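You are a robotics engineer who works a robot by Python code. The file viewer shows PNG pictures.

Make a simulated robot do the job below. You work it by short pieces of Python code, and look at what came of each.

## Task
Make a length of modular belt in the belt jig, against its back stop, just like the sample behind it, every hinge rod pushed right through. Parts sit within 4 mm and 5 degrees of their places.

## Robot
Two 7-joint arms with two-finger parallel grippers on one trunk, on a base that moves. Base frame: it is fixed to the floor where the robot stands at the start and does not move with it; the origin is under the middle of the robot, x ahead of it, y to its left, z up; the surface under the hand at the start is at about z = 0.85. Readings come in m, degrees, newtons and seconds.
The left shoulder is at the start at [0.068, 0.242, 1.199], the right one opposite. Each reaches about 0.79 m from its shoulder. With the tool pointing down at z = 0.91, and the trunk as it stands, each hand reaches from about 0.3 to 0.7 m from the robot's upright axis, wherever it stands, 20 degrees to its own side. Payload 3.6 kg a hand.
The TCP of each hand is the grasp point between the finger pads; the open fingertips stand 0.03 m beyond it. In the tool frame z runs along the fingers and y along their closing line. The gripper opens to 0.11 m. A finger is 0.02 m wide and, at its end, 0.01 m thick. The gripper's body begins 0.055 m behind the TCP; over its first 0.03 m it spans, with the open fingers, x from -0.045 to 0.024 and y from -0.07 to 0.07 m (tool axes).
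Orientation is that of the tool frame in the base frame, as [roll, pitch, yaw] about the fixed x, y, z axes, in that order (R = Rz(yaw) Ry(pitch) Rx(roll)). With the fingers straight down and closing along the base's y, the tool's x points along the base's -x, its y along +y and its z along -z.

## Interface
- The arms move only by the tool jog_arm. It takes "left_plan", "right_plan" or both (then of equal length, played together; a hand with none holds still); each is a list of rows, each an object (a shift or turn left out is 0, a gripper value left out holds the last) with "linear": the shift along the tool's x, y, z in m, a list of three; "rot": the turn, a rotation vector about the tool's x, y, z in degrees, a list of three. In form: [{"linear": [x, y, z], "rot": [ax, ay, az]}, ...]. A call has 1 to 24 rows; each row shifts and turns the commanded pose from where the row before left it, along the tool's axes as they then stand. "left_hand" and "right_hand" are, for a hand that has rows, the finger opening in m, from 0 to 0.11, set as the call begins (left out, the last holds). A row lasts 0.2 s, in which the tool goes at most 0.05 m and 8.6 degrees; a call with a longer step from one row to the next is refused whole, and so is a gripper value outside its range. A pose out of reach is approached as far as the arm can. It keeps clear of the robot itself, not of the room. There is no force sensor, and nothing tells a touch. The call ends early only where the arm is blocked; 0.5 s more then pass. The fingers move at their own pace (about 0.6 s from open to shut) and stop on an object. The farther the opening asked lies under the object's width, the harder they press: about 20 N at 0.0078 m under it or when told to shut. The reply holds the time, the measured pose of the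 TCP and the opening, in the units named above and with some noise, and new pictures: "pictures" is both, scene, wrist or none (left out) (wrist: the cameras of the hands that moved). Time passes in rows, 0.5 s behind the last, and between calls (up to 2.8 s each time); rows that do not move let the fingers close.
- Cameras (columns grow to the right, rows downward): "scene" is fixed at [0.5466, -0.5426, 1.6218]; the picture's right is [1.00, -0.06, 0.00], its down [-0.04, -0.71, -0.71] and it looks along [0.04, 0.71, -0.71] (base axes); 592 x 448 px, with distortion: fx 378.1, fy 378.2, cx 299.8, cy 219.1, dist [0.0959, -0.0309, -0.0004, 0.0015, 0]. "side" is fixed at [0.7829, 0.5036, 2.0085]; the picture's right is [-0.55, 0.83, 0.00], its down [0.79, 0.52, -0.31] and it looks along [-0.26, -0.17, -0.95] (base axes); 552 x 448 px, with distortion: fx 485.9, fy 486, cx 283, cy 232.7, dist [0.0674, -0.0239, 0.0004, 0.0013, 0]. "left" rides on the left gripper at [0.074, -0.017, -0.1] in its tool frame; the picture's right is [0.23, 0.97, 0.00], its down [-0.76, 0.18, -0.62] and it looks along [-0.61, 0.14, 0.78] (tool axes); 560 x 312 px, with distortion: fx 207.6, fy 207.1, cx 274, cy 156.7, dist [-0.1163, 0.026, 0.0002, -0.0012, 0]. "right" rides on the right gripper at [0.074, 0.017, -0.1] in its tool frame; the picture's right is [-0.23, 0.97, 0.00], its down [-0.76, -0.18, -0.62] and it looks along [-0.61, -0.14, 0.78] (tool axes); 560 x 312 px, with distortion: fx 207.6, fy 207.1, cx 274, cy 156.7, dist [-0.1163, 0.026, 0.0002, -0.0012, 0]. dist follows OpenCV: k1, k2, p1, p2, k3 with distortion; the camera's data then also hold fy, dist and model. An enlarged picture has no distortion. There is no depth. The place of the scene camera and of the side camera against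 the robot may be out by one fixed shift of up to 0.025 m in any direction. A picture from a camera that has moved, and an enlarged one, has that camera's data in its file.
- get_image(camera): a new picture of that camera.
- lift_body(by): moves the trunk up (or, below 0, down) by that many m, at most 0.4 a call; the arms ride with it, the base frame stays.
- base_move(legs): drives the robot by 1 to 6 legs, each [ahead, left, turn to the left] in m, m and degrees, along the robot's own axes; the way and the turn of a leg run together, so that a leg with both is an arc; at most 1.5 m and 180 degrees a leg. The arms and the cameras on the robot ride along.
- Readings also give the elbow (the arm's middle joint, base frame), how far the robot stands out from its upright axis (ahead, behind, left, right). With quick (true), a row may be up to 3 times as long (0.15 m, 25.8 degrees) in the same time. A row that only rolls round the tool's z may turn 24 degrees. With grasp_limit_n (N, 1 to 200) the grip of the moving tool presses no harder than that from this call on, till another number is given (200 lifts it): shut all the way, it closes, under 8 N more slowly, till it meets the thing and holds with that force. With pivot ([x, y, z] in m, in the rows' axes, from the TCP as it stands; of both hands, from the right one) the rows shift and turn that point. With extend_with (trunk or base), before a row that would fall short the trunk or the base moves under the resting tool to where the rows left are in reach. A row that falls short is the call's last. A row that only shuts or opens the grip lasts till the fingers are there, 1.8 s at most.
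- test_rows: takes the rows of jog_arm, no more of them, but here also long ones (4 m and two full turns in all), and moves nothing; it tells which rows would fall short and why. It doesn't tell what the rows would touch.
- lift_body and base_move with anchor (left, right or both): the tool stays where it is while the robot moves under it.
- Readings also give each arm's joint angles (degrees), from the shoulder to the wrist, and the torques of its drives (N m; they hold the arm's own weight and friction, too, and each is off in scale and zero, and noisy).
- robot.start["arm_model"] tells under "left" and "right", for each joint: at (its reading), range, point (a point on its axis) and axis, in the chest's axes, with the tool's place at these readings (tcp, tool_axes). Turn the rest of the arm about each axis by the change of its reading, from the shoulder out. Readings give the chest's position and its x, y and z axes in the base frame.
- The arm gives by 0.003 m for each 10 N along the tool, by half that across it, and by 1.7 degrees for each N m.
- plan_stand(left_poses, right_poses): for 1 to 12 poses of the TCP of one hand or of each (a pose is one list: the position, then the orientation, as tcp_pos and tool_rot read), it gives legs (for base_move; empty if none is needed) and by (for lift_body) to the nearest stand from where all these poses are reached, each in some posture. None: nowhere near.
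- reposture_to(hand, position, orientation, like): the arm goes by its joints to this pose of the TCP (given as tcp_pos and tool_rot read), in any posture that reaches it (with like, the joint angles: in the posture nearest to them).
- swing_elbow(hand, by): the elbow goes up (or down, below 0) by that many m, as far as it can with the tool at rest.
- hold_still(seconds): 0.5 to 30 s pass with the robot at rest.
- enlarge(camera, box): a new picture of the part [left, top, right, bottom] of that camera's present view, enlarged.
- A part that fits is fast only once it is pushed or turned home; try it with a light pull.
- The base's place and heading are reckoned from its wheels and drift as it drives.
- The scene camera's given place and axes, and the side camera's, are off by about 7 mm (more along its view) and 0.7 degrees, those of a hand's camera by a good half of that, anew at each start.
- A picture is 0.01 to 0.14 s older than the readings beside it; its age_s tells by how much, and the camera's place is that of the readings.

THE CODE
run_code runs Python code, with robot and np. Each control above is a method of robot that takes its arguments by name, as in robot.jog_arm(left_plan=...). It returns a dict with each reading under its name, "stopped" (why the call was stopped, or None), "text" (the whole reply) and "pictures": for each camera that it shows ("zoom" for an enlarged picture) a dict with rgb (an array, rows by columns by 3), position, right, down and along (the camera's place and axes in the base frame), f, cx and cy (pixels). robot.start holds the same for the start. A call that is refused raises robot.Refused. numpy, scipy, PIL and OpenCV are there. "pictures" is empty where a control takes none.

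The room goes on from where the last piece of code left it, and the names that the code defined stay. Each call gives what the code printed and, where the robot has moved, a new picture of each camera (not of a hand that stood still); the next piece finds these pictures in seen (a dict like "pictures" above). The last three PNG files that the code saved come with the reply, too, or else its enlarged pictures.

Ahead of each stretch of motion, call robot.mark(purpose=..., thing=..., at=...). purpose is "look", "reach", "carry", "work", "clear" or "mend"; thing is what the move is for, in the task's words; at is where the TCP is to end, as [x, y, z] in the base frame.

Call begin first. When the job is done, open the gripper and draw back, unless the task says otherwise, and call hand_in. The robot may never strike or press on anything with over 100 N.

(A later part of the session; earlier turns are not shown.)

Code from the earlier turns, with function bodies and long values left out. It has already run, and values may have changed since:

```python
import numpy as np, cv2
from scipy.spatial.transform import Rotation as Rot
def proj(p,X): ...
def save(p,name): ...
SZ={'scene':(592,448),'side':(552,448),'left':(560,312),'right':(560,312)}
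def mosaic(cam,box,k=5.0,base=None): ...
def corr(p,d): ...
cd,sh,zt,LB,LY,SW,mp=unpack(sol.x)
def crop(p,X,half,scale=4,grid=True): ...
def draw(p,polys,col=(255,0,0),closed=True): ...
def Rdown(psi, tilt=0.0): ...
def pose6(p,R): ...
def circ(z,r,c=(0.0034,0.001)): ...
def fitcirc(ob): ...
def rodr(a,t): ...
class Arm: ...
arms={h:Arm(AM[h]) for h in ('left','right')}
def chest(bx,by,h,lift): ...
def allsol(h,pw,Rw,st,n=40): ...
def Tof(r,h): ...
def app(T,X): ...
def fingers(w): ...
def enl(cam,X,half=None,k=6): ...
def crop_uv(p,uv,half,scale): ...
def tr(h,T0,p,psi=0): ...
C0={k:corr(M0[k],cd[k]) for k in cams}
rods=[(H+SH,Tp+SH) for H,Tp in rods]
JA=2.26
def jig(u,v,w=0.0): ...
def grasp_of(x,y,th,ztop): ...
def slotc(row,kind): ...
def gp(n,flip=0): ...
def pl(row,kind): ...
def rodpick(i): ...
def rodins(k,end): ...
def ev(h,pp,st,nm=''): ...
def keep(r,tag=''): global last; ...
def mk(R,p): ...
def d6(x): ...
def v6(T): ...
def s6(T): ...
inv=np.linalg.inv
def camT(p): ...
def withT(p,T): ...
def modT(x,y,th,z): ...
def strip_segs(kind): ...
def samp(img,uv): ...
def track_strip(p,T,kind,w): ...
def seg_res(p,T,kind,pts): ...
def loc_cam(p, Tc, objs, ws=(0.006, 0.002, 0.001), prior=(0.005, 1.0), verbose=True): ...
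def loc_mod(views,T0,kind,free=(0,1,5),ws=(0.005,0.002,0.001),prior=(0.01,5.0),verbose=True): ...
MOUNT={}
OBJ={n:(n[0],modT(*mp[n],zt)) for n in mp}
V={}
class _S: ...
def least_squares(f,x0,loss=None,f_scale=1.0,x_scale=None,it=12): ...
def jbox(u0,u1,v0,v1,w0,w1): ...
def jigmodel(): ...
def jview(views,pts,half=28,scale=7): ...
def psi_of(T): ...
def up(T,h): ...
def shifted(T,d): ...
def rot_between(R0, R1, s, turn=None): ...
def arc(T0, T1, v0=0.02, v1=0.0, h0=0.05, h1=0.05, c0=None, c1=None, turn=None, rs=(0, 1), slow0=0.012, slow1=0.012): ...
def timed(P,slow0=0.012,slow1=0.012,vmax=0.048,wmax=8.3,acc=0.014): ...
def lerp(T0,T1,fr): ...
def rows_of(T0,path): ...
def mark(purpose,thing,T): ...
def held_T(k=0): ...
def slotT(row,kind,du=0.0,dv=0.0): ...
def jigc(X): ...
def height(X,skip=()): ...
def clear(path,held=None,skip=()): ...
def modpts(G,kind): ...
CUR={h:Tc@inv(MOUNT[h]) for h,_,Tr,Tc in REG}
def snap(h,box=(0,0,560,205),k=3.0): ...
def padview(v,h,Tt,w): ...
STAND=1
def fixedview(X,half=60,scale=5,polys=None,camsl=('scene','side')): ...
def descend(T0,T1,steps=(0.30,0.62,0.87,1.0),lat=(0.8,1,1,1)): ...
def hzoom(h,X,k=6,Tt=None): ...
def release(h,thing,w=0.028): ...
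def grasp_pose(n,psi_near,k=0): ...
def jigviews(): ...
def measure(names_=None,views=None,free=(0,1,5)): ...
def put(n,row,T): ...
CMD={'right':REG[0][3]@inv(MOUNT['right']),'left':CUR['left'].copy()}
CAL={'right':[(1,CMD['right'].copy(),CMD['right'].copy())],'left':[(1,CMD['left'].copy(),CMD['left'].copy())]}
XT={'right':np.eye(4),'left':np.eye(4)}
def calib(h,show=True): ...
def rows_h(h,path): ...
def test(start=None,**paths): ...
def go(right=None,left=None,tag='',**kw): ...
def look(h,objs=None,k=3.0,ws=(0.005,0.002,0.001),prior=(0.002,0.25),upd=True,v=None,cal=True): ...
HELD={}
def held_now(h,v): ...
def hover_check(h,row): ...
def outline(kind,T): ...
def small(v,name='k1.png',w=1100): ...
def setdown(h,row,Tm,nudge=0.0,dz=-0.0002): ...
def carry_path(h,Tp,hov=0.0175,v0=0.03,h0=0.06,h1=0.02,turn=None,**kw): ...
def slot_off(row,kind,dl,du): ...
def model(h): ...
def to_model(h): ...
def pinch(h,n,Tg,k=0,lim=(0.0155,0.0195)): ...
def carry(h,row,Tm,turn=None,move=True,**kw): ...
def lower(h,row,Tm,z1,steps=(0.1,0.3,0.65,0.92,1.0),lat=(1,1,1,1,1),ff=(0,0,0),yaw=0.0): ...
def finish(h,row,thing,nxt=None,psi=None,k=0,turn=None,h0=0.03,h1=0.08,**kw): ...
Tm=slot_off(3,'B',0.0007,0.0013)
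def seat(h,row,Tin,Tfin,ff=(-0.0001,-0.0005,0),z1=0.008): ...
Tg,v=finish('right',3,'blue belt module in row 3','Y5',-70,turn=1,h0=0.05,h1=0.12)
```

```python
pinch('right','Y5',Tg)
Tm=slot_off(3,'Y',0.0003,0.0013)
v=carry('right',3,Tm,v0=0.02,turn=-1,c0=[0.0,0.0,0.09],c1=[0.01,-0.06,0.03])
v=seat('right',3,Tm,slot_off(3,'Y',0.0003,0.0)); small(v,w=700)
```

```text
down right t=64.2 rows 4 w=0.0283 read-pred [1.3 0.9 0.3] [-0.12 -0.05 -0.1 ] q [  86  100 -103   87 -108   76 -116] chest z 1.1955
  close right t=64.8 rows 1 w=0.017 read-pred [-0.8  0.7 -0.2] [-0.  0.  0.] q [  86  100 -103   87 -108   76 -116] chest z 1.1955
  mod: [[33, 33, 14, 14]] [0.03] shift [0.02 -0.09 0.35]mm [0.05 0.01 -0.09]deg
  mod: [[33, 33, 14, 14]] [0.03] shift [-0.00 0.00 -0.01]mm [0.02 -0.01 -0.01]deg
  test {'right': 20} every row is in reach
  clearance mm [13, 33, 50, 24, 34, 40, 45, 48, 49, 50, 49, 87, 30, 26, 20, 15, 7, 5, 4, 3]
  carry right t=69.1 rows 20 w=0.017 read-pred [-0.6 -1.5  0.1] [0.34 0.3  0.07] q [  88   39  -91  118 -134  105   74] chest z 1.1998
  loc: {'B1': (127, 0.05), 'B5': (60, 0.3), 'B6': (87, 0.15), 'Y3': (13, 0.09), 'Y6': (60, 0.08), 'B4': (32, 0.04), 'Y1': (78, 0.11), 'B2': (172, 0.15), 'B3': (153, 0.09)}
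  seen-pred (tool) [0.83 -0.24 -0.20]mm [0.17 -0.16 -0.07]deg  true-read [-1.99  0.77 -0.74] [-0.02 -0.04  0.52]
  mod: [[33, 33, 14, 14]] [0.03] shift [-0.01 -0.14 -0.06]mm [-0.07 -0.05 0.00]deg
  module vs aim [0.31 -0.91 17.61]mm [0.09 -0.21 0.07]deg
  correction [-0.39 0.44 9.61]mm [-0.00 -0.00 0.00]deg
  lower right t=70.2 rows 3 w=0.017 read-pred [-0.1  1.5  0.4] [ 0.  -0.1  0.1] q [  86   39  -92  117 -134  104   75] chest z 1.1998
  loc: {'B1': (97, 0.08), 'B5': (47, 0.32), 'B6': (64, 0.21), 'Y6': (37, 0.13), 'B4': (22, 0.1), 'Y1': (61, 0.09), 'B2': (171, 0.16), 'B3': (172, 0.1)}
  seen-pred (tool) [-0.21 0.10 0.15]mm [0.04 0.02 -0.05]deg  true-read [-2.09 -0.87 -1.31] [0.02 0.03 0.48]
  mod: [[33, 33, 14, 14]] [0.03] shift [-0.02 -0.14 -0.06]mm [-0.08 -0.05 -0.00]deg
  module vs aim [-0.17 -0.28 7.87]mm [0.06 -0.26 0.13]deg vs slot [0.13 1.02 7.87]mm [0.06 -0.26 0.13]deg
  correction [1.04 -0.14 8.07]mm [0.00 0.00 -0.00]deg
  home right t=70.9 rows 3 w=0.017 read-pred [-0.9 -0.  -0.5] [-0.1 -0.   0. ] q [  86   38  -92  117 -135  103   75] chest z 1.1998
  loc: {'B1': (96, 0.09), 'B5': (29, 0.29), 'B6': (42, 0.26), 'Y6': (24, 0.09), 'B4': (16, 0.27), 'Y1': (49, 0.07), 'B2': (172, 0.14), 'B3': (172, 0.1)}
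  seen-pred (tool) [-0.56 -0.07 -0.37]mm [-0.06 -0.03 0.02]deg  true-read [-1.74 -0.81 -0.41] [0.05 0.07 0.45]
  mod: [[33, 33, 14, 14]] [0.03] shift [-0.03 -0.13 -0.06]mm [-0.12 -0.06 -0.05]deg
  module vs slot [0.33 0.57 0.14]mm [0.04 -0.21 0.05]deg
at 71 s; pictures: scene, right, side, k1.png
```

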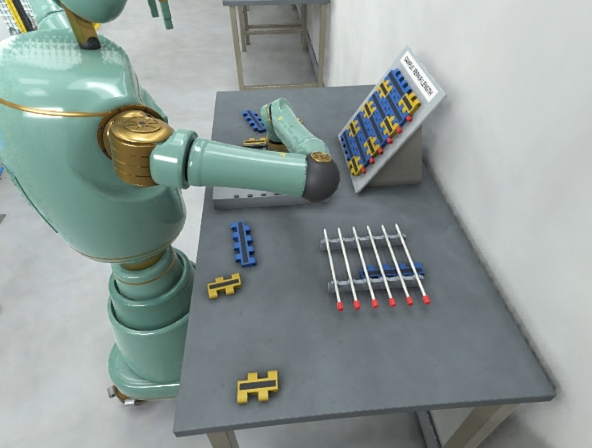

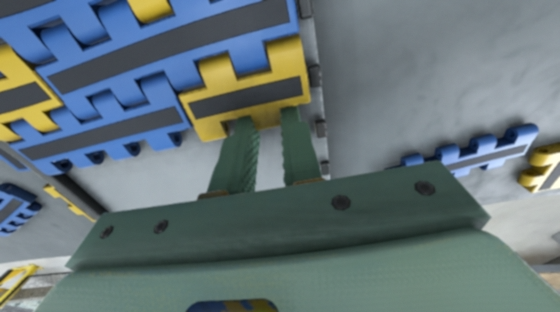

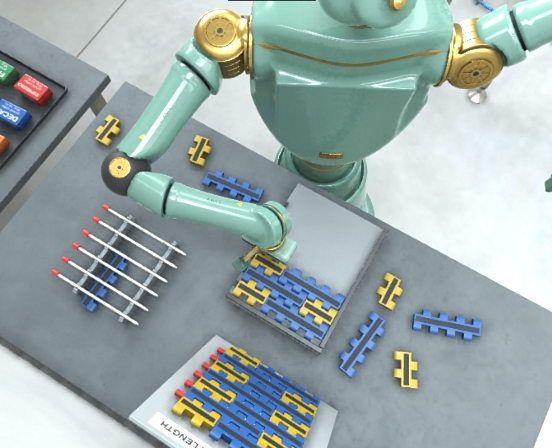

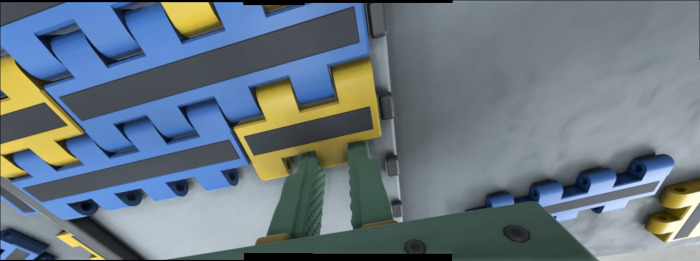

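```python
lib9=r'''
HL,HR,SR,RL=0.018,0.006,0.003,0.2425   # head length, head radius, shaft radius, whole length
def rodT(H,Tp):
    # frame at the head's front face: x along the rod to the tip, z up
    x=(Tp-H)/np.linalg.norm(Tp-H); y=np.cross([0,0,1],x); y/=np.linalg.norm(y); return mk(np.c_[x,y,np.cross(x,y)],H+x*HL/2)
OVL=0.008; RDEP=0.005
def rod_in_tool(ovl=None): return mk(np.diag([1.,-1,-1]),[0.01+HL-(OVL if ovl is None else ovl),0,0.03-RDEP])
def headpts():
    t=np.linspace(0,2*np.pi,32,endpoint=False); P=[]
    for x,r in ((0,HR-.0012),(-.00035,HR-.00035),(-.0012,HR),(-HL+.0012,HR),(-HL+.00035,HR-.00035),(-HL,HR-.0012)): P.append(np.c_[np.full(32,x),r*np.cos(t),r*np.sin(t)])
    return np.vstack(P)
def hull_of(p,T): return cv2.convexHull(proj(p,app(T,headpts())).astype(np.float32))[:,0]
def redness(V): return V[...,0]-0.5*(V[...,1]+V[...,2])
def track_head(p,T,w=0.004):
    # silhouette points of a red head against anything that is not white or green
    img=np.asarray(p['rgb']); Hh=hull_of(p,T); c=Hh.mean(0); dep=(T[:3,3]-p['position'])@p['along']; ppm=p['f']/dep; out=[]
    if dep<0.03: return out
    for a in np.linspace(0,2*np.pi,60,endpoint=False):
        d=np.array([np.cos(a),np.sin(a)]); s=np.arange(0.002*ppm,(0.018+w)*ppm,0.25); uv=(c+s[:,None]*d)[None]
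        if uv.min()<2 or uv[...,0].max()>img.shape[1]-2 or uv[...,1].max()>img.shape[0]-2: continue
        V=samp(img,uv)[0]; r=redness(V); ins=np.where((r>45)&(V[:,1]<V[:,0]*0.62))[0]
        if len(ins)<4 or ins[-1]>len(s)-20: continue
        j=ins[-1]; lo=max(j-10,0); hi=j+12; o=V[hi]
        if o.mean()>175 or o.mean()<12 or o[1]-o[0]>18 or o[2]-o[0]>40: continue
        th=0.5*(r[lo]+r[hi]); k=np.where(r[lo:hi+1]>th)[0]
        if len(k)==0 or k[-1]+lo>=hi: continue
        k=k[-1]+lo; f=(r[k]-th)/(r[k]-r[k+1]); out.append(c+(s[k]+0.25*f)*d)
    return out
def head_res(p,T,pts):
    Hh=hull_of(p,T).astype(float); P=proj(p,app(T,headpts())); idx=cv2.convexHull(P.astype(np.float32),returnPoints=False)[:,0]; A=P[idx]; B=np.roll(A,-1,0); E=B-A; L=np.linalg.norm(E,axis=1); k=L>1e-6
    N=np.c_[E[k,1],-E[k,0]]/L[k,None]; A=A[k]; N*=np.sign(((A-P.mean(0))*N).sum(1))[:,None]
    return (np.array(pts)@N.T-(A*N).sum(1)).max(1)
def loc_by_heads(h,v,Ts,upd=True):
    T0=CUR[h]; x=np.zeros(3)
    for it in range(2):
        q=withT(v,shifted(T0,x)@MOUNT[h]); ob=[(T,track_head(q,T)) for T in Ts]; ob=[o for o in ob if len(o[1])>=15]
        f=lambda x:np.concatenate([head_res(withT(v,shifted(T0,x)@MOUNT[h]),T,o) for T,o in ob]+[x/0.001])
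        s=least_squares(f,x,loss='l',f_scale=0.7); x=s.x
    print('  heads',[len(o) for T,o in ob],'rms',round(float(np.sqrt(np.median(s.fun**2))),2),'shift',np.round(x*1000,2))
    if upd: CUR[h]=shifted(T0,x)
    return withT(v,shifted(T0,x)@MOUNT[h])
def track_shaft(p,T,xs,w=0.004):
    img=np.asarray(p['rgb']); out=[]
    for x in xs:
        X=app(T,[[x,0,0],[x+0.002,0,0]]); dep=(X[0]-p['position'])@p['along']
        if dep<0.03: continue
        u=proj(p,X); t=u[1]-u[0]; t/=np.linalg.norm(t); n=np.array([-t[1],t[0]])
        e=np.cross(X[0]-p['position'],T[:3,0]); e/=np.linalg.norm(e); ppm=abs((proj(p,X[0]+e*0.001)[0]-u[0])@n)/0.001
        s=np.arange(-(w+0.006)*ppm,(w+0.006)*ppm,0.25); uv=u[0]+s[:,None]*n; uv=np.array([uv-t,uv,uv+t])
        if uv.min()<2 or uv[...,0].max()>img.shape[1]-2 or uv[...,1].max()>img.shape[0]-2: continue
        V=samp(img,uv).mean(0); F=V[:,0]; g=np.gradient(F); g=np.convolve(g,np.ones(5)/5,'same'); best=None
        for wd in np.arange(int(2*SR*ppm*4*0.8),int(2*SR*ppm*4*1.15)+1):
            sc=np.minimum(g[:-wd],-g[wd:]*3)+np.minimum(g[:-wd]*3,-g[wd:]); j=int(np.argmax(sc))
            if best is None or sc[j]>best[0]: best=(sc[j],j,j+wd)
        sc,a,b=best
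        if a<8 or b>len(s)-9 or sc<3: continue
        m=V[(a+b)//2]
        if m.min()<140 or m.max()-m.min()>28: continue
        def sub(j,sg):
            k=np.arange(j-6,j+7); gg=np.clip(sg*g[k]-0.3*sg*g[j],0,None); return (gg*s[k]).sum()/gg.sum()
        ea,eb=sub(a,1),sub(b,-1)
        if abs(ea+eb)/2>w*ppm: continue
        out.append((x,u[0]+n*(ea+eb)/2,(eb-ea)/ppm,ppm))
    return out
def shaft_res(p,T,ob):
    if not ob: return np.zeros(0)
    u=proj(p,app(T,[[ob[0][0],0,0],[ob[-1][0]+0.002,0,0]])); l=np.cross([*u[0],1],[*u[1],1]); l/=np.hypot(l[0],l[1])
    return np.array([(l@[*o[1],1])/o[3]*1000 for o in ob])   # mm
def fit_rod(views,T0,xs=np.arange(0.006,0.214,0.003),sig=(0.0005,0.0005,1.0,2.0),ws=(0.008,0.003),verbose=True):
    # free: sideways and up at the head, pitch, yaw
    ex=lambda y:T0@d6(np.r_[0,y[0],y[1],0,y[2],y[3]]); y=np.zeros(4); sg=np.r_[sig[0],sig[1],np.radians(sig[3]),np.radians(sig[2])]
    for w in ws:
        ob=[track_shaft(p,ex(y),xs,w) for p in views]
        f=lambda y:np.concatenate([shaft_res(p,ex(y),o)/0.15 for p,o in zip(views,ob)]+[y/sg])
        y=least_squares(f,y,loss='l',f_scale=0.7).x
    if verbose: print('  rod:',[(len(o),round(o[0][0],3),round(o[-1][0],3),'res %.2f'%np.median(abs(shaft_res(p,ex(y),o))),'d %.1f'%(1000*np.median([a[2] for a in o]))) if o else 0 for p,o in zip(views,ob)],'shift mm',np.round(y[:2]*1000,2),'pitch,yaw',np.round(np.degrees(y[2:]),2))
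    return ex(y)
'''
open('lib9.py','w').write(lib9); exec(lib9)
ROD={}
for i,(H,Tp) in enumerate(rods,1):
    H=H.copy(); Tp=Tp.copy(); H[2]=Tp[2]=0.8821; T=rodT(H,Tp); T=fit_rod([C0['side'],C0['scene']],T,ws=(0.003,),sig=(0.001,0.001,1,0.05))
    ob=[(p,track_head(p,T)) for p in (C0['side'],C0['scene'])]
    s_=least_squares(lambda x:np.concatenate([head_res(p,T@d6(np.r_[x,0,0,0]),o) for p,o in ob]),np.zeros(3),loss='l',f_scale=0.7)
    ROD[i]=T@d6(np.r_[s_.x[0],0,0,0,0,0]); print(i,np.round(ROD[i][:3,3],4),np.round(s_.x*1000,2),[len(o) for p,o in ob],np.round(np.median(s_.fun),2),np.round(np.median(abs(s_.fun)),2))
put('Y5',3,CUR['right']@HELD['right']['G']); to_model('right')
XT['left']=np.eye(4)
Tg=ROD[6]@inv(rod_in_tool()); Tg=mk(Rdown(psi_of(Tg)),Tg[:3,3]); print(Tg[:3,3],psi_of(Tg))
path=arc(CUR['right'],up(Tg,0.024),v0=0.018,h0=0.04,h1=0.09,turn=1)
TL=mk(Rdown(-20),[0.42,0.50,1.19])
pathL=timed(lerp(CUR['left'],TL,np.linspace(0,1,100)),vmax=0.03,wmax=5)
ok=test(right=path,left=pathL+[pathL[-1]]*(len(path)-len(pathL))); clear(path); print(len(pathL))
```

```text
rod: [(70, np.float64(0.006), np.float64(0.213), 'res 0.03', 'd 6.1'), (70, np.float64(0.006), np.float64(0.213), 'res 0.02', 'd 6.0')] shift mm [0.1  0.21] pitch,yaw [-0.03  0.01]
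1 [ 0.6581 -0.0811  0.8823] [ 0.98  0.01 -0.26] [53, 55] -0.26 0.26
  rod: [(70, np.float64(0.006), np.float64(0.213), 'res 0.01', 'd 6.1'), (70, np.float64(0.006), np.float64(0.213), 'res 0.01', 'd 6.0')] shift mm [-0.04  0.19] pitch,yaw [-0.02 -0.01]
2 [ 0.6948 -0.0796  0.8823] [ 0.79  0.03 -0.19] [53, 55] -0.23 0.23
  rod: [(70, np.float64(0.006), np.float64(0.213), 'res 0.02', 'd 6.0'), (70, np.float64(0.006), np.float64(0.213), 'res 0.01', 'd 6.0')] shift mm [-0.14  0.1 ] pitch,yaw [-0.02  0.11]
3 [ 0.7341 -0.0781  0.8822] [ 0.51  0.07 -0.08] [52, 55] -0.29 0.29
  rod: [(70, np.float64(0.006), np.float64(0.213), 'res 0.01', 'd 6.0'), (70, np.float64(0.006), np.float64(0.213), 'res 0.02', 'd 5.9')] shift mm [0.14 0.11] pitch,yaw [-0.03  0.07]
4 [ 0.7721 -0.0765  0.8822] [ 0.9   0.04 -0.15] [53, 55] -0.35 0.35
  rod: [(70, np.float64(0.006), np.float64(0.213), 'res 0.02', 'd 6.0'), (70, np.float64(0.006), np.float64(0.213), 'res 0.01', 'd 6.0')] shift mm [0.18 0.14] pitch,yaw [-0.01  0.05]
5 [ 0.8101 -0.075   0.8822] [ 0.84 -0.01 -0.18] [53, 55] -0.36 0.36
  rod: [(70, np.float64(0.006), np.float64(0.213), 'res 0.01', 'd 6.0'), (70, np.float64(0.006), np.float64(0.213), 'res 0.02', 'd 5.9')] shift mm [0.09 0.11] pitch,yaw [-0.02  0.04]
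6 [ 0.8469 -0.0735  0.8822] [ 0.84  0.   -0.16] [53, 55] -0.38 0.38
[ 0.84770771 -0.09349079  0.90720731] -87.68372111620694
  test {'right': 15, 'left': 15} left hand would fall short: row 12, 13 (row 12: joint 2 at its end (1 is at the shoulder); short by 0.016 m and 2.0 degrees; another posture of the arm reaches the last pose; with extend_with the robot looks for a place from which the rows are in reach)
  clearance mm [1, 14, 25, 87, 94, 59, 62, 64, 65, 63, 59, 51, 38, 23, 12]
13
at 71 s; pictures: scene, side
```

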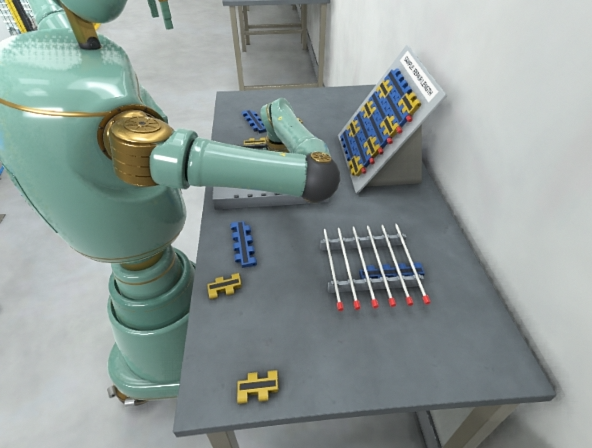

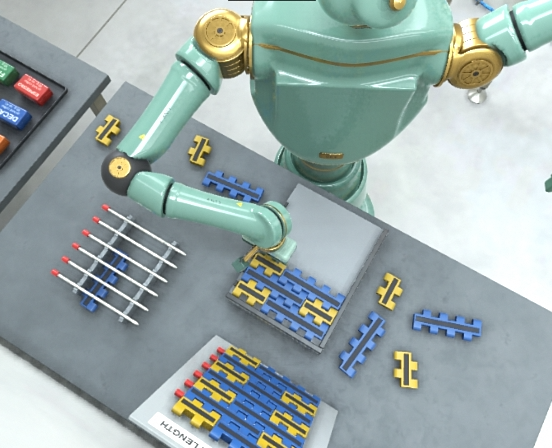

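```python
def sight(TL,X):
    Y=app(inv(TL),X)-MOUNT['left'][:3,3]; return np.round(np.c_[-Y[:,0]/Y[:,2],Y[:,1]/Y[:,2]],2).tolist()
EX=np.array([jig(0.0446,0.2285,0.0065),jig(0.0446,0.36,0.0065),jig(0.0827,0.2285,0.0065)])
for p,psi in (([0.42,0.50,1.12],-20),([0.44,0.52,1.10],-15),([0.40,0.58,1.15],-15),([0.42,0.60,1.15],-20),([0.38,0.62,1.2],-15),([0.46,0.56,1.12],-20)):
    TL=mk(Rdown(psi),p); pathL=timed(lerp(CUR['left'],TL,np.linspace(0,1,100)),vmax=0.03,wmax=5); print(p,psi,sight(TL,EX)); test(left=pathL)
```

```text
[0.42, 0.5, 1.12] -20 [[1.05, -0.35], [1.2, -0.73], [0.94, -0.4]]
  test {'left': 14} left hand would fall short: row 13, 14 (row 13: joint 2 at its end (1 is at the shoulder); short by 0.009 m and 1.0 degrees; another posture of the arm reaches the last pose; with extend_with the robot looks for a place from which the rows are in reach)
[0.44, 0.52, 1.1] -15 [[1.03, -0.53], [1.16, -0.94], [0.91, -0.57]]
  test {'left': 14} left hand would fall short: row 13, 14 (row 13: joint 1, 2 at its end (1 is at the shoulder); short by 0.007 m and 1.0 degrees; another posture of the arm reaches the last pose; with extend_with the robot looks for a place from which the rows are in reach)
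[0.4, 0.58, 1.15] -15 [[1.04, -0.59], [1.15, -0.94], [0.94, -0.62]]
  test {'left': 11} every row is in reach
[0.42, 0.6, 1.15] -20 [[1.06, -0.59], [1.2, -0.93], [0.96, -0.63]]
  test {'left': 12} every row is in reach
[0.38, 0.62, 1.2] -15 [[0.98, -0.6], [1.08, -0.91], [0.89, -0.63]]
  test {'left': 11} every row is in reach
[0.46, 0.56, 1.12] -20 [[1.0, -0.57], [1.15, -0.94], [0.89, -0.61]]
  test {'left': 13} left hand would fall short: row 13 (row 13: joint 1, 2 at its end (1 is at the shoulder); short by 0.013 m and 2.0 degrees; another posture of the arm reaches the last pose; with extend_with the robot looks for a place from which the rows are in reach)
at 71 s; pictures: scene, side
```

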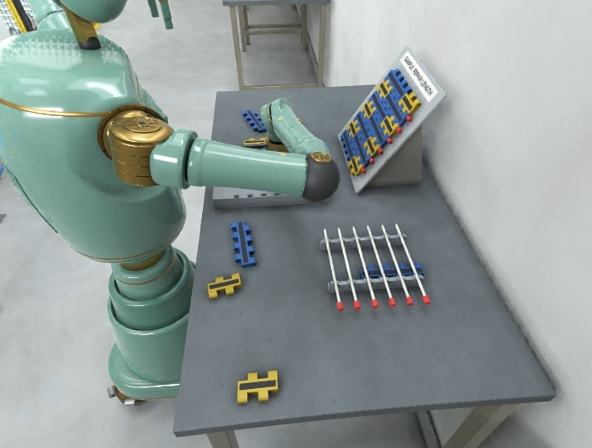

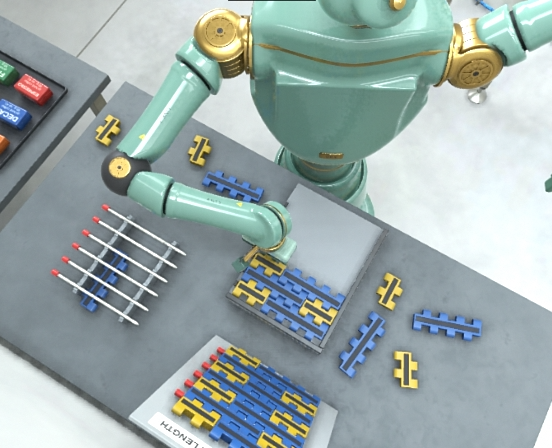

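```python
release('right','yellow belt module in row 3')
mark('reach','hinge rod',Tg); go(right=path,tag='to rod6')
v=snap('right'); v=loc_by_heads('right',v,list(ROD.values())); print('  to grasp',s6(inv(CUR['right'])@Tg))
vs=measure(); small(draw(v,[app(T,headpts()[64:96]) for T in ROD.values()],(0,255,0)),w=900)
def ikw(h,T,q0,cent=4):
    pc=np.array(last['chest position']); Rc=np.array(last['chest axes']).T; a=arms[h]; q,e,Pj=a.ik(Rc.T@(T[:3,3]-pc),Rc.T@T[:3,:3],np.radians(q0),it=100)
    for _ in range(cent): q,e,Pj=a.ik(Rc.T@(T[:3,3]-pc),Rc.T@T[:3,:3],q,cent=0.2)
    return np.degrees(q),e,pc+Pj@Rc.T
TL=mk(Rdown(-20),[0.44,0.47,1.19]); print(sight(TL,EX))
qL,e,Pj=ikw('left',TL,[115,40,-90,100,110,-115,80]); print(np.round(qL),e,np.round(Pj[3],2))
q0=np.array(last['left_joint angles']); pc=np.array(last['chest position']); Rc=np.array(last['chest axes']).T
for f in np.linspace(0,1,7):
    p,R,J,Pj=arms['left'].fk(np.radians(q0+f*(qL-q0))); print(np.round(pc+Rc@p,2),np.round((Rc@R)[:,2],2),np.round(pc+Rc@Pj[3],2))
```

```text
open right t=71.4 rows 1 w=0.0283 read-pred [ 0.2  0.3 -0.4] [-0. -0.  0.] q [  86   38  -92  117 -135  103   75] chest z 1.1998
  to rod6 right t=74.8 rows 15 w=0.0283 read-pred [-0.2 -1.7  3.4] [-0.26 -0.07  0.05] q [  94   68 -102   49 -108   92 -109] chest z 1.2035
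  heads [58, 58, 60, 60, 60, 60] rms 0.94 shift [0.62 1.95 1.48]
  to grasp [-1.92 -0.70 25.48]mm [-0.00 -0.00 0.00]deg
  mod: [[72, 72, 14, 14], [72, 72, 14, 14]] [0.16, 0.13] shift [0.01 0.00 0.00]mm [0.00 0.00 -0.00]deg
    B4 row 1 vs slot [0.37 0.10 0.00]mm [0.00 0.00 0.04]deg
  mod: [[33, 33, 14, 14], [33, 33, 14, 14]] [0.06, 0.09] shift [0.00 -0.00 0.00]mm [0.00 0.00 0.00]deg
    Y2 row 1 vs slot [1.30 0.04 0.00]mm [0.00 0.00 0.17]deg
  mod: [[33, 33, 14, 14], [33, 33, 14, 14]] [0.08, 0.07] shift [-0.00 0.00 0.00]mm [0.00 0.00 0.00]deg
    Y1 row 2 vs slot [1.18 0.76 0.00]mm [0.00 0.00 -0.15]deg
  mod: [[72, 72, 14, 14], [68, 71, 14, 0]] [0.17, 0.11] shift [-0.02 -0.00 0.00]mm [0.00 0.00 0.00]deg
    B2 row 2 vs slot [0.64 0.34 0.00]mm [0.00 0.00 0.19]deg
  mod: [[72, 72, 14, 14], [72, 72, 14, 14]] [0.17, 0.12] shift [0.00 0.00 0.00]mm [0.00 0.00 0.00]deg
    B3 row 3 vs slot [0.37 0.34 0.00]mm [0.00 0.00 -0.09]deg
  mod: [[33, 33, 14, 14], [32, 31, 14, 2]] [0.09, 0.09] shift [0.06 0.02 0.00]mm [0.00 0.00 0.00]deg
    Y5 row 3 vs slot [0.39 0.59 0.00]mm [0.00 0.00 0.05]deg
[[0.79, -0.24], [0.92, -0.54], [0.7, -0.27]]
[ 126.   22.  -89.  103.  157. -117.   71.] 9.871854925640241e-07 [0.24 0.68 1.34]
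[0.2  0.76 1.21] [ 0. -0. -1.] [-0.07  0.67  1.4 ]
[0.19 0.77 1.18] [ 0.22 -0.21 -0.95] [-0.11  0.71  1.31]
[0.24 0.75 1.14] [ 0.33 -0.41 -0.85] [-0.08  0.75  1.22]
[0.32 0.7  1.14] [ 0.29 -0.55 -0.78] [-0.    0.78  1.18]
[0.39 0.62 1.16] [ 0.15 -0.56 -0.81] [0.1  0.78 1.19]
[0.42 0.54 1.18] [ 0.03 -0.37 -0.93] [0.19 0.75 1.26]
[0.44 0.47 1.19] [ 0. -0. -1.] [0.24 0.68 1.34]
at 75 s; pictures: scene, right, side, k1.png
```

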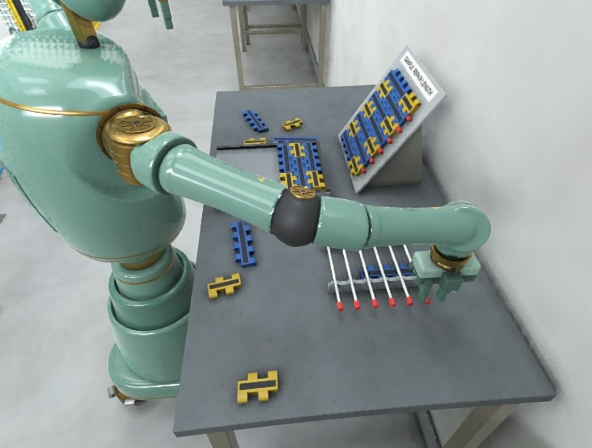

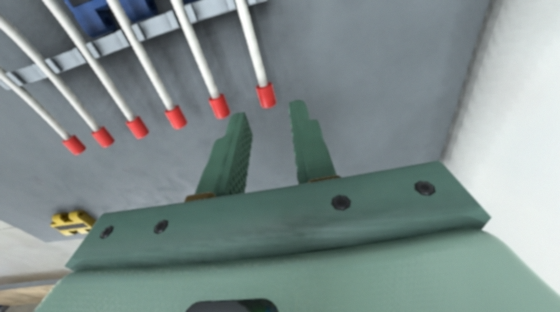

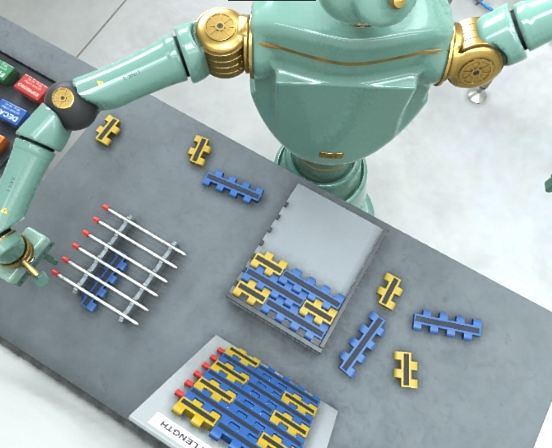

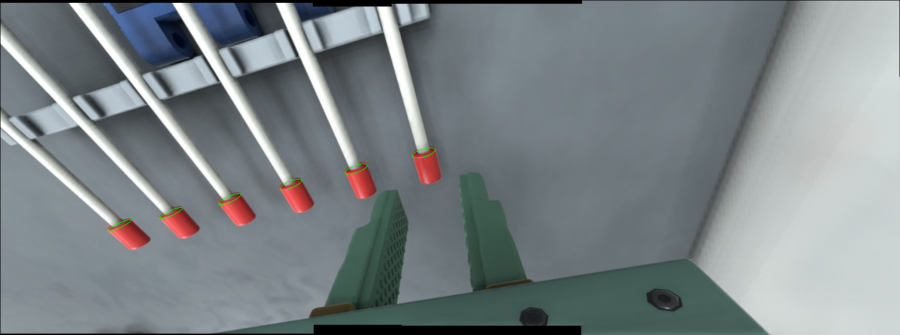

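```python
def loc_by_rods(h,v,Ts,upd=True,fitdim=False,extra={}):
    global HL,HR
    T0=CUR[h]; x=np.zeros(8 if fitdim else 6); H0=(HL,HR); xs=np.arange(0.008,0.075,0.004)
    for it in range(2):
        q=withT(v,T0@d6(x[:6])@MOUNT[h]); ob=[(T,track_head(q,T),track_shaft(q,T,xs,0.003)) for T in Ts]
        om={n:track_strip(q,T,k,0.003 if it==0 else 0.001) for n,(k,T) in extra.items()}; om={n:o for n,o in om.items() if len(o)>=12}
        def f(x):
            global HL,HR
            if fitdim: HL,HR=H0[0]+x[6],H0[1]+x[7]
            q=withT(v,T0@d6(x[:6])@MOUNT[h]); sh_=d6(np.r_[x[6]/2 if fitdim else 0,0,0,0,0,0])
            return np.concatenate([head_res(q,T@sh_,o)*0.5 for T,o,_ in ob if len(o)>=15]+[shaft_res(q,T,o)/0.25 for T,_,o in ob]+[seg_res(q,extra[n][1],extra[n][0],o) for n,o in om.items()]+[x[:3]/0.0015,x[3:6]/np.radians(0.15)])
        s=least_squares(f,x,loss='l',f_scale=0.7); x=s.x
    print('  rods',[(len(a),len(b)) for T,a,b in ob],list(om),'rms',round(float(np.sqrt(np.median(s.fun**2))),2),'shift (tool)',s6(d6(x[:6])),np.round(x[6:]*1000,2))
    if upd: CUR[h]=T0@d6(x[:6])
    return withT(v,T0@d6(x[:6])@MOUNT[h]),x
CUR['right']=model('right')
v,x=loc_by_rods('right',v,list(ROD.values()),fitdim=True)
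for i in ROD: ROD[i]=ROD[i]@d6(np.r_[x[6]/2,0,0,0,0,0])
print(HL,HR,'  to grasp',s6(inv(CUR['right'])@Tg))
z=hzoom('right',app(ROD[6],[-0.009,0,0])[0]); c=crop(z,app(ROD[6],[-0.009,0,0])[0],110,3); im=c['rgb'].copy(); cv2.polylines(im,[np.round(hull_of(c,ROD[6])*16).astype(np.int32)],True,(0,255,0),1,cv2.LINE_AA,4); save(im,'k1.png')
```

```text
rods [(59, 11), (57, 17), (60, 17), (60, 16), (60, 14), (60, 13)] [] rms 0.28 shift (tool) [2.07 0.52 -0.42]mm [0.23 -0.58 0.01]deg [-3.47 -0.12]
0.014527884665716428 0.005875083098712685   to grasp [-1.82 -0.42 24.44]mm [-0.23 0.58 -0.01]deg
at 75 s; pictures: k1.png
```

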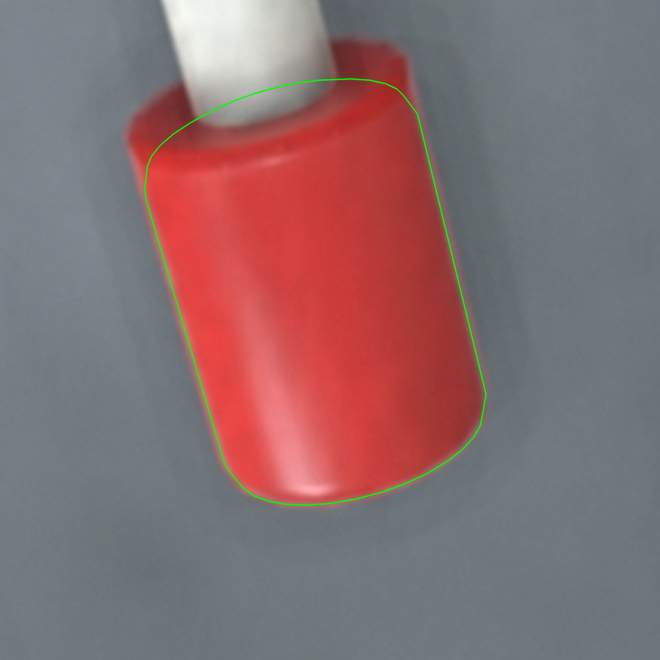

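```python
_track_head=track_head
def track_head(p,T,w=0.004):
    o=_track_head(p,T,w)
    if not o: return o
    u=proj(p,app(T,[[-HL/2,0,0],[0.01,0,0]])); t=u[1]-u[0]; t/=np.linalg.norm(t); n=np.array([-t[1],t[0]])
    e=np.cross(T[:3,3]-p['position'],T[:3,0]); e/=np.linalg.norm(e); ppm=abs((proj(p,T[:3,3]+e*0.001)[0]-proj(p,T[:3,3])[0])@n)/0.001
    off=np.array([(a-u[0])@n for a in o]); c=(off.max()+off.min())/2 if off.max()-off.min()>0.010*ppm else 0
    return [a for a,f in zip(o,off) if (a-u[0])@t<0 or abs(f-c)>0.0042*ppm]
def headpts():
    t=np.linspace(0,2*np.pi,32,endpoint=False); P=[]
    for x,r in ((0,HR-.0006),(-.0002,HR-.0002),(-.0006,HR),(-HL+.0015,HR),(-HL+.00045,HR-.00045),(-HL,HR-.0015)): P.append(np.c_[np.full(32,x),r*np.cos(t),r*np.sin(t)])
    return np.vstack(P)
for i in ROD: ROD[i]=ROD[i]@d6(np.r_[(0.016-HL)/2,0,0,0,0,0])
HL,HR=0.016,0.006
for i,T in ROD.items():
    ob=[(p,track_head(p,T)) for p in (C0['side'],C0['scene'])]
    s_=least_squares(lambda x:np.concatenate([head_res(p,T@d6(np.r_[x,0,0,0,0,0]),o) for p,o in ob]),np.zeros(1),loss='l',f_scale=0.7)
    ROD[i]=T@d6(np.r_[s_.x[0],0,0,0,0,0]); print(i,np.round(ROD[i][:3,3],4),np.round(s_.x*1000,2),[len(o) for p,o in ob],np.round(np.median(s_.fun),2),np.round(np.median(abs(s_.fun)),2), 'tip at',round(float(app(inv(ROD[i]),rods[i-1][1])[0,0]),4))
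CUR['right']=model('right')
v,x=loc_by_rods('right',v,list(ROD.values()),fitdim=True); print(HL,HR)
z=hzoom('right',app(ROD[6],[-0.009,0,0])[0]); c=crop(z,app(ROD[6],[-0.009,0,0])[0],110,2); im=c['rgb'].copy(); cv2.polylines(im,[np.round(hull_of(c,ROD[6]@d6(np.r_[x[6]/2,0,0,0,0,0]))*16).astype(np.int32)],True,(0,255,0),1,cv2.LINE_AA,4); save(im,'k1.png')
```

```text
1 [ 0.6581 -0.0831  0.8823] [-1.06] [50, 51] -0.19 0.23 tip at 0.2255
2 [ 0.6949 -0.0816  0.8823] [-1.03] [49, 51] -0.15 0.2 tip at 0.2258
3 [ 0.7342 -0.0801  0.8822] [-1.03] [50, 50] -0.15 0.2 tip at 0.2258
4 [ 0.7722 -0.0785  0.8822] [-1.06] [49, 51] -0.27 0.27 tip at 0.2257
5 [ 0.8102 -0.077   0.8822] [-1.06] [49, 51] -0.31 0.32 tip at 0.2258
6 [ 0.847  -0.0756  0.8822] [-1.06] [49, 50] -0.31 0.31 tip at 0.2257
  rods [(48, 11), (47, 17), (50, 17), (51, 17), (51, 15), (50, 13)] [] rms 0.17 shift (tool) [0.40 0.50 -0.38]mm [0.24 -0.58 0.03]deg [ 0.01 -0.15]
0.016010745426287457 0.005847877596215706
at 75 s; pictures: k1.png
```

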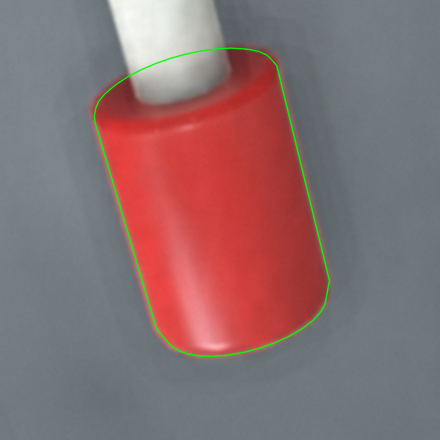

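```python
HL,HR=0.016,0.0059; OVL=0.0155; RDEP=0.005; SHAFT=0.2258
TL=mk(Rdown(-20),[0.45,0.47,1.16]); print(sight(TL,EX))
qL,e,Pj=ikw('left',TL,[115,40,-90,100,110,-115,80]); print(np.round(qL),e,np.round(Pj[3],2))
mark('look','hinge holes in the jig, to guide the rod tip',TL)
p6=pose6(TL[:3,3],TL[:3,:3])
r=keep(robot.reposture_to(hand='left',position=p6[:3],orientation=p6[3:],like=[float(x) for x in np.round(qL,1)]),'repost')
print(r['stopped'],{k:last[k] for k in ('time','left_tcp_pos','left_tool_rot','left_joint angles','right_joint angles','chest position')})
CUR['left']=shifted(mk(Rot.from_euler('z',0.42,degrees=True).as_matrix()@Tof(last,'left')[:3,:3],last['left_tcp_pos']),[-0.003,0,0])
CMD['left']=CUR['left'].copy(); CAL['left']=[]
vL=look('left',ws=(0.008,0.004,0.002,0.001),prior=(0.005,0.5)); small(vL,w=900)
```

```text
[[0.83, -0.27], [0.96, -0.6], [0.73, -0.3]]
[ 121.   21.  -90.  104.  151. -114.   71.] 7.959406555779763e-07 [0.26 0.68 1.32]
None {'time': 79.1, 'left_tcp_pos': [0.4496, 0.4709, 1.1612], 'left_tool_rot': [-179.9, 0.0, 160.1], 'left_joint angles': [120.4, 21.6, -88.9, 103.8, 151.2, -115.1, 71.4], 'right_joint angles': [93.3, 67.5, -102.4, 48.9, -107.3, 91.1, -108.4], 'chest position': [0.1647, 0.2498, 1.205]}
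  loc: {'B1': (172, 0.11), 'B5': (170, 0.12), 'B6': (172, 0.09), 'Y3': (94, 0.08), 'Y6': (94, 0.17), 'Y7': (93, 0.15), 'B4': (172, 0.06), 'Y2': (94, 0.18), 'Y1': (94, 0.1), 'B2': (172, 0.11), 'B3': (172, 0.12), 'Y5': (88, 0.13)}
  seen-pred (tool) [-0.41 -0.34 1.33]mm [0.10 -0.05 0.14]deg  true-read [-2.73 -0.46 -1.33] [-0.11 -0.01  0.28]
at 79 s; pictures: scene, left, side, k1.png
```

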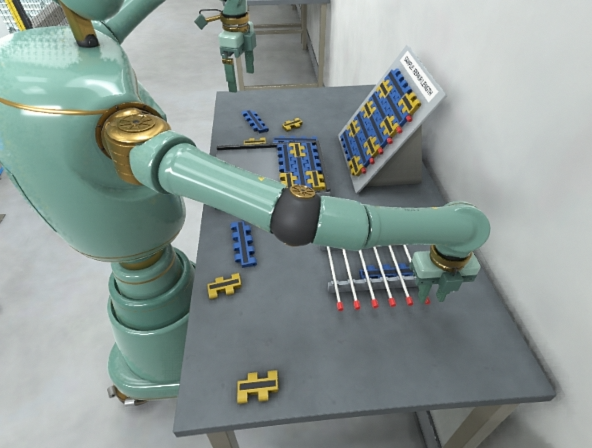

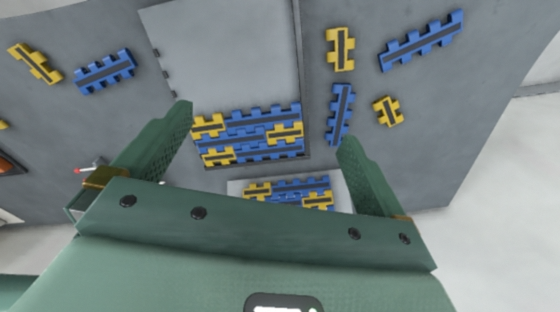

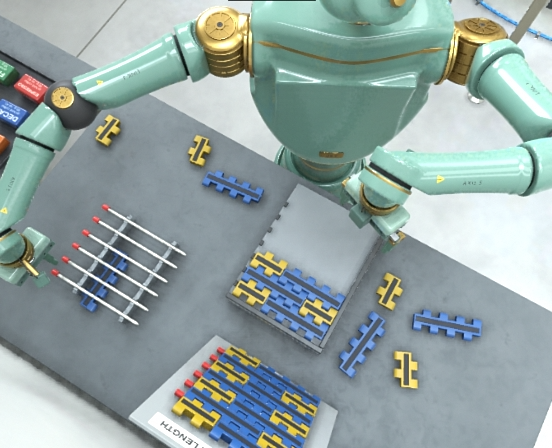

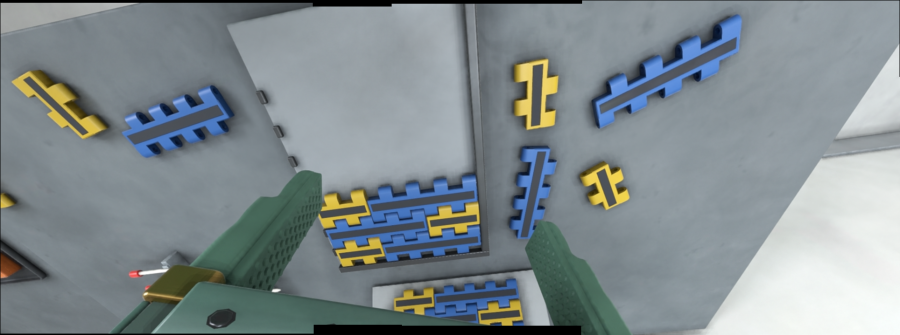

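```python
def rod_grasp_pose(i):
    Tg=ROD[i]@inv(rod_in_tool()); return mk(Rdown(psi_of(Tg)),Tg[:3,3])
def rod_in_hand(h,v,G0):
    vt=withT(v,MOUNT[h]); G=G0.copy()
    for it in range(2):
        ob=track_shaft(vt,G,np.arange(0.004,0.07,0.002),0.003)
        y=least_squares(lambda y:np.r_[shaft_res(vt,G@d6(np.r_[0,y[0],0,0,0,y[1]]),ob)/0.15],np.zeros(2),loss='l').x; G=G@d6(np.r_[0,y[0],0,0,0,y[1]])
    print('  in hand: n',len(ob),'d %.2f'%(1000*np.median([o[2] for o in ob])),'side/yaw',s6(inv(rod_in_tool())@G)); return G
CUR['right']=model('right'); v,x=loc_by_rods('right',snap('right'),list(ROD.values()))
CAL['right'].append((STAND,CMD['right'].copy(),CUR['right'].copy()))
Tg=rod_grasp_pose(6); CUR['right']=mk(model('right')[:3,:3],CUR['right'][:3,3]); print(s6(inv(CUR['right'])@Tg))
mark('reach','hinge rod',Tg)
go(right=descend(CUR['right'],Tg,steps=(0.3,0.68,0.92,1.0),lat=(0.9,1,1,1)),left=[CUR['left']],left_hand=0.028,tag='down')
go(right=[CUR['right']],right_hand=0.0,tag='close')
v,x=loc_by_rods('right',snap('right'),[ROD[i] for i in range(1,6)])
G=rod_in_hand('right',v,rod_in_tool()); print('rod from rack in tool',s6(inv(rod_in_tool())@inv(CUR['right'])@ROD[6])); V['g6']=v; small(v,w=800)
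```

```text
rods [(48, 11), (47, 17), (50, 17), (51, 17), (51, 15), (50, 13)] [] rms 0.18 shift (tool) [0.42 0.47 -0.14]mm [0.00 -0.48 -0.05]deg []
[7.02 -0.47 24.14]mm [-0.00 -0.00 0.00]deg
  down right t=80.4 rows 4 w=0.0283 read-pred [-1.   0.6 -0.6] [-0.   0.1  0. ] q [  89   66 -102   48 -105   87 -107] chest z 1.205
  down left t=80.4 rows 4 w=0.0278 read-pred [ 0.4 -0.3  0.5] [-0.09  0.03 -0.  ] q [ 120   22  -89  104  151 -115   71] chest z 1.205
  close right t=80.9 rows 1 w=0.0108 read-pred [ 0.5 -0.1  0.4] [0. 0. 0.] q [  89   66 -102   48 -105   88 -107] chest z 1.205
  rods [(46, 7), (46, 12), (49, 16), (48, 17), (50, 16)] [] rms 0.25 shift (tool) [-0.19 1.14 -0.63]mm [-0.06 -0.67 -0.11]deg []
  in hand: n 30 d 6.09 side/yaw [-0.00 0.00 0.00]mm [0.00 0.00 0.15]deg
rod from rack in tool [0.50 1.15 -0.50]mm [0.06 -0.68 -0.11]deg
at 81 s; pictures: scene, right, left, side, k1.png
```

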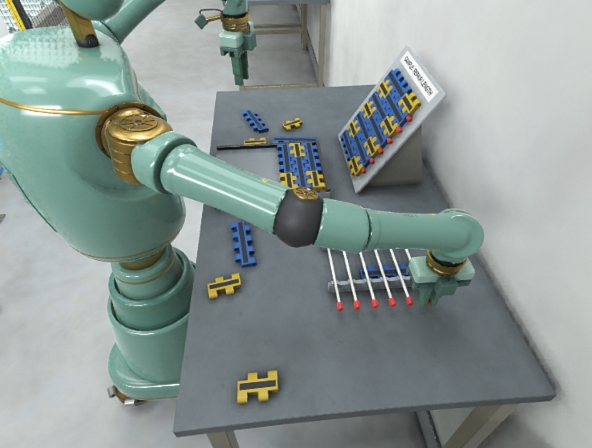

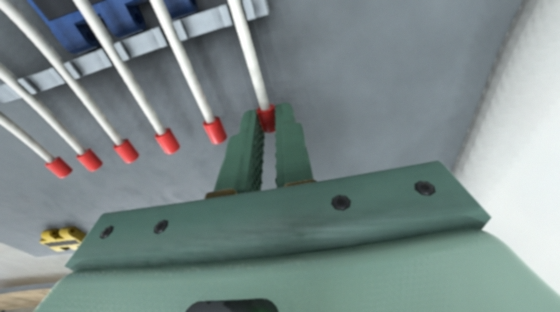

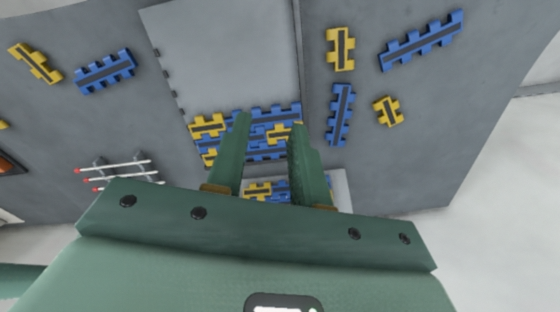

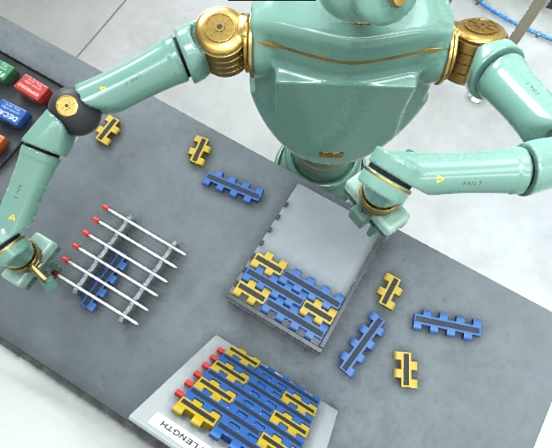

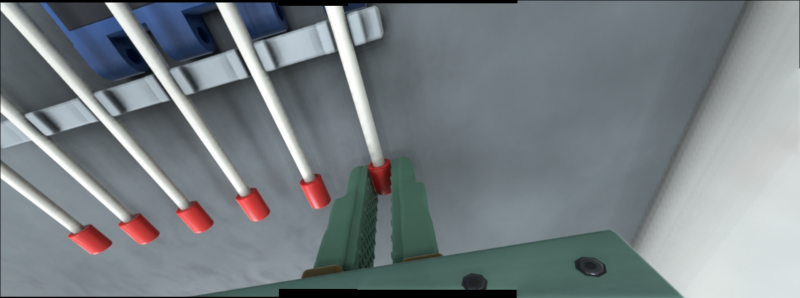

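```python
def rodviews(T,camsl=('side','scene'),k=5.0):
    out=[]
    for cam in camsl:
        base=corr(robot.start['pictures'][cam],cd[cam]); uv=proj(base,app(T,[[-0.02,0,0],[0.235,0,0]])); W,H=SZ[cam]
        l,t=np.maximum(uv.min(0)-12,0); r_,b=np.minimum(uv.max(0)+12,[W,H]); l=min(l,W-W/k); t=min(t,H-H/k)
        out.append(corr(mosaic(cam,[l,t,r_,b],k,base=base),cd[cam]))
    return out
def rodstate(T):
    return 'head %s tip %s pitch(down) %.2f yaw %.2f'%(np.round(jigc(T[:3,3])[0]*1000,2),np.round(jigc(app(T,[SHAFT,0,0]))[0]*1000,2),-np.degrees(np.arcsin(T[2,0])),np.degrees(np.arctan2(T[1,0],T[0,0]))-90-JA)
print('read rot',last['right_tool_rot'],'seen',np.round(Rot.from_matrix(CUR['right'][:3,:3]).as_euler('xyz',degrees=True),2))
GR=inv(CUR['right'])@ROD[6]; GR[1,3]=0
to_model('right')
mark('carry','hinge rod to the first hinge',slotT(1,'Y'))
Tpre=mk(Rdown(JA-90),jig(0.0446,0.2285+0.008+SHAFT+0.0105,0.0065+0.025)); mark('carry','hinge rod to the first hinge',Tpre)
go(right=[up(CUR['right'],z) for z in (0.005,0.014,0.022,0.025)],tag='lift')
v,x=loc_by_rods('right',snap('right'),[ROD[i] for i in range(1,6)])
T=CUR['right']@GR; print(rodstate(T)); rv=rodviews(T); T2=fit_rod(rv+[v],T); print(rodstate(T2)); print('in tool',s6(inv(rod_in_tool())@inv(CUR['right'])@T2))
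print('read rot',last['right_tool_rot'])
```

```text
read rot [179.9, -0.1, 91.9] seen [179.94   0.67  92.42]
  lift right t=82.0 rows 4 w=0.0108 read-pred [ 0.4 -0.6  0.9] [-0.1 -0.  -0. ] q [  93   67 -102   50 -108   91 -107] chest z 1.205
  rods [(48, 11), (46, 17), (50, 17), (50, 17), (51, 16)] [] rms 0.22 shift (tool) [0.29 1.08 0.45]mm [0.07 -0.45 -0.04]deg []
head [-165.61  600.3    16.89] tip [-165.65  374.5    17.66] pitch(down) -0.20 yaw -0.01
  rod: [(70, np.float64(0.006), np.float64(0.213), 'res 0.01', 'd 6.0'), (11, np.float64(0.108), np.float64(0.138), 'res 0.04', 'd 6.0'), (19, np.float64(0.006), np.float64(0.06), 'res 0.05', 'd 6.1')] shift mm [-0.11  0.52] pitch,yaw [0.02 0.29]
head [-165.73  600.3    17.41] tip [-164.63  374.5    18.09] pitch(down) -0.17 yaw 0.28
in tool [0.49 -0.11 0.02]mm [0.06 -0.66 0.18]deg
read rot [179.9, 0.0, 91.9]
at 82 s; pictures: scene, right, side, 669_zoom.png, 670_zoom.png, 671_zoom.png
```

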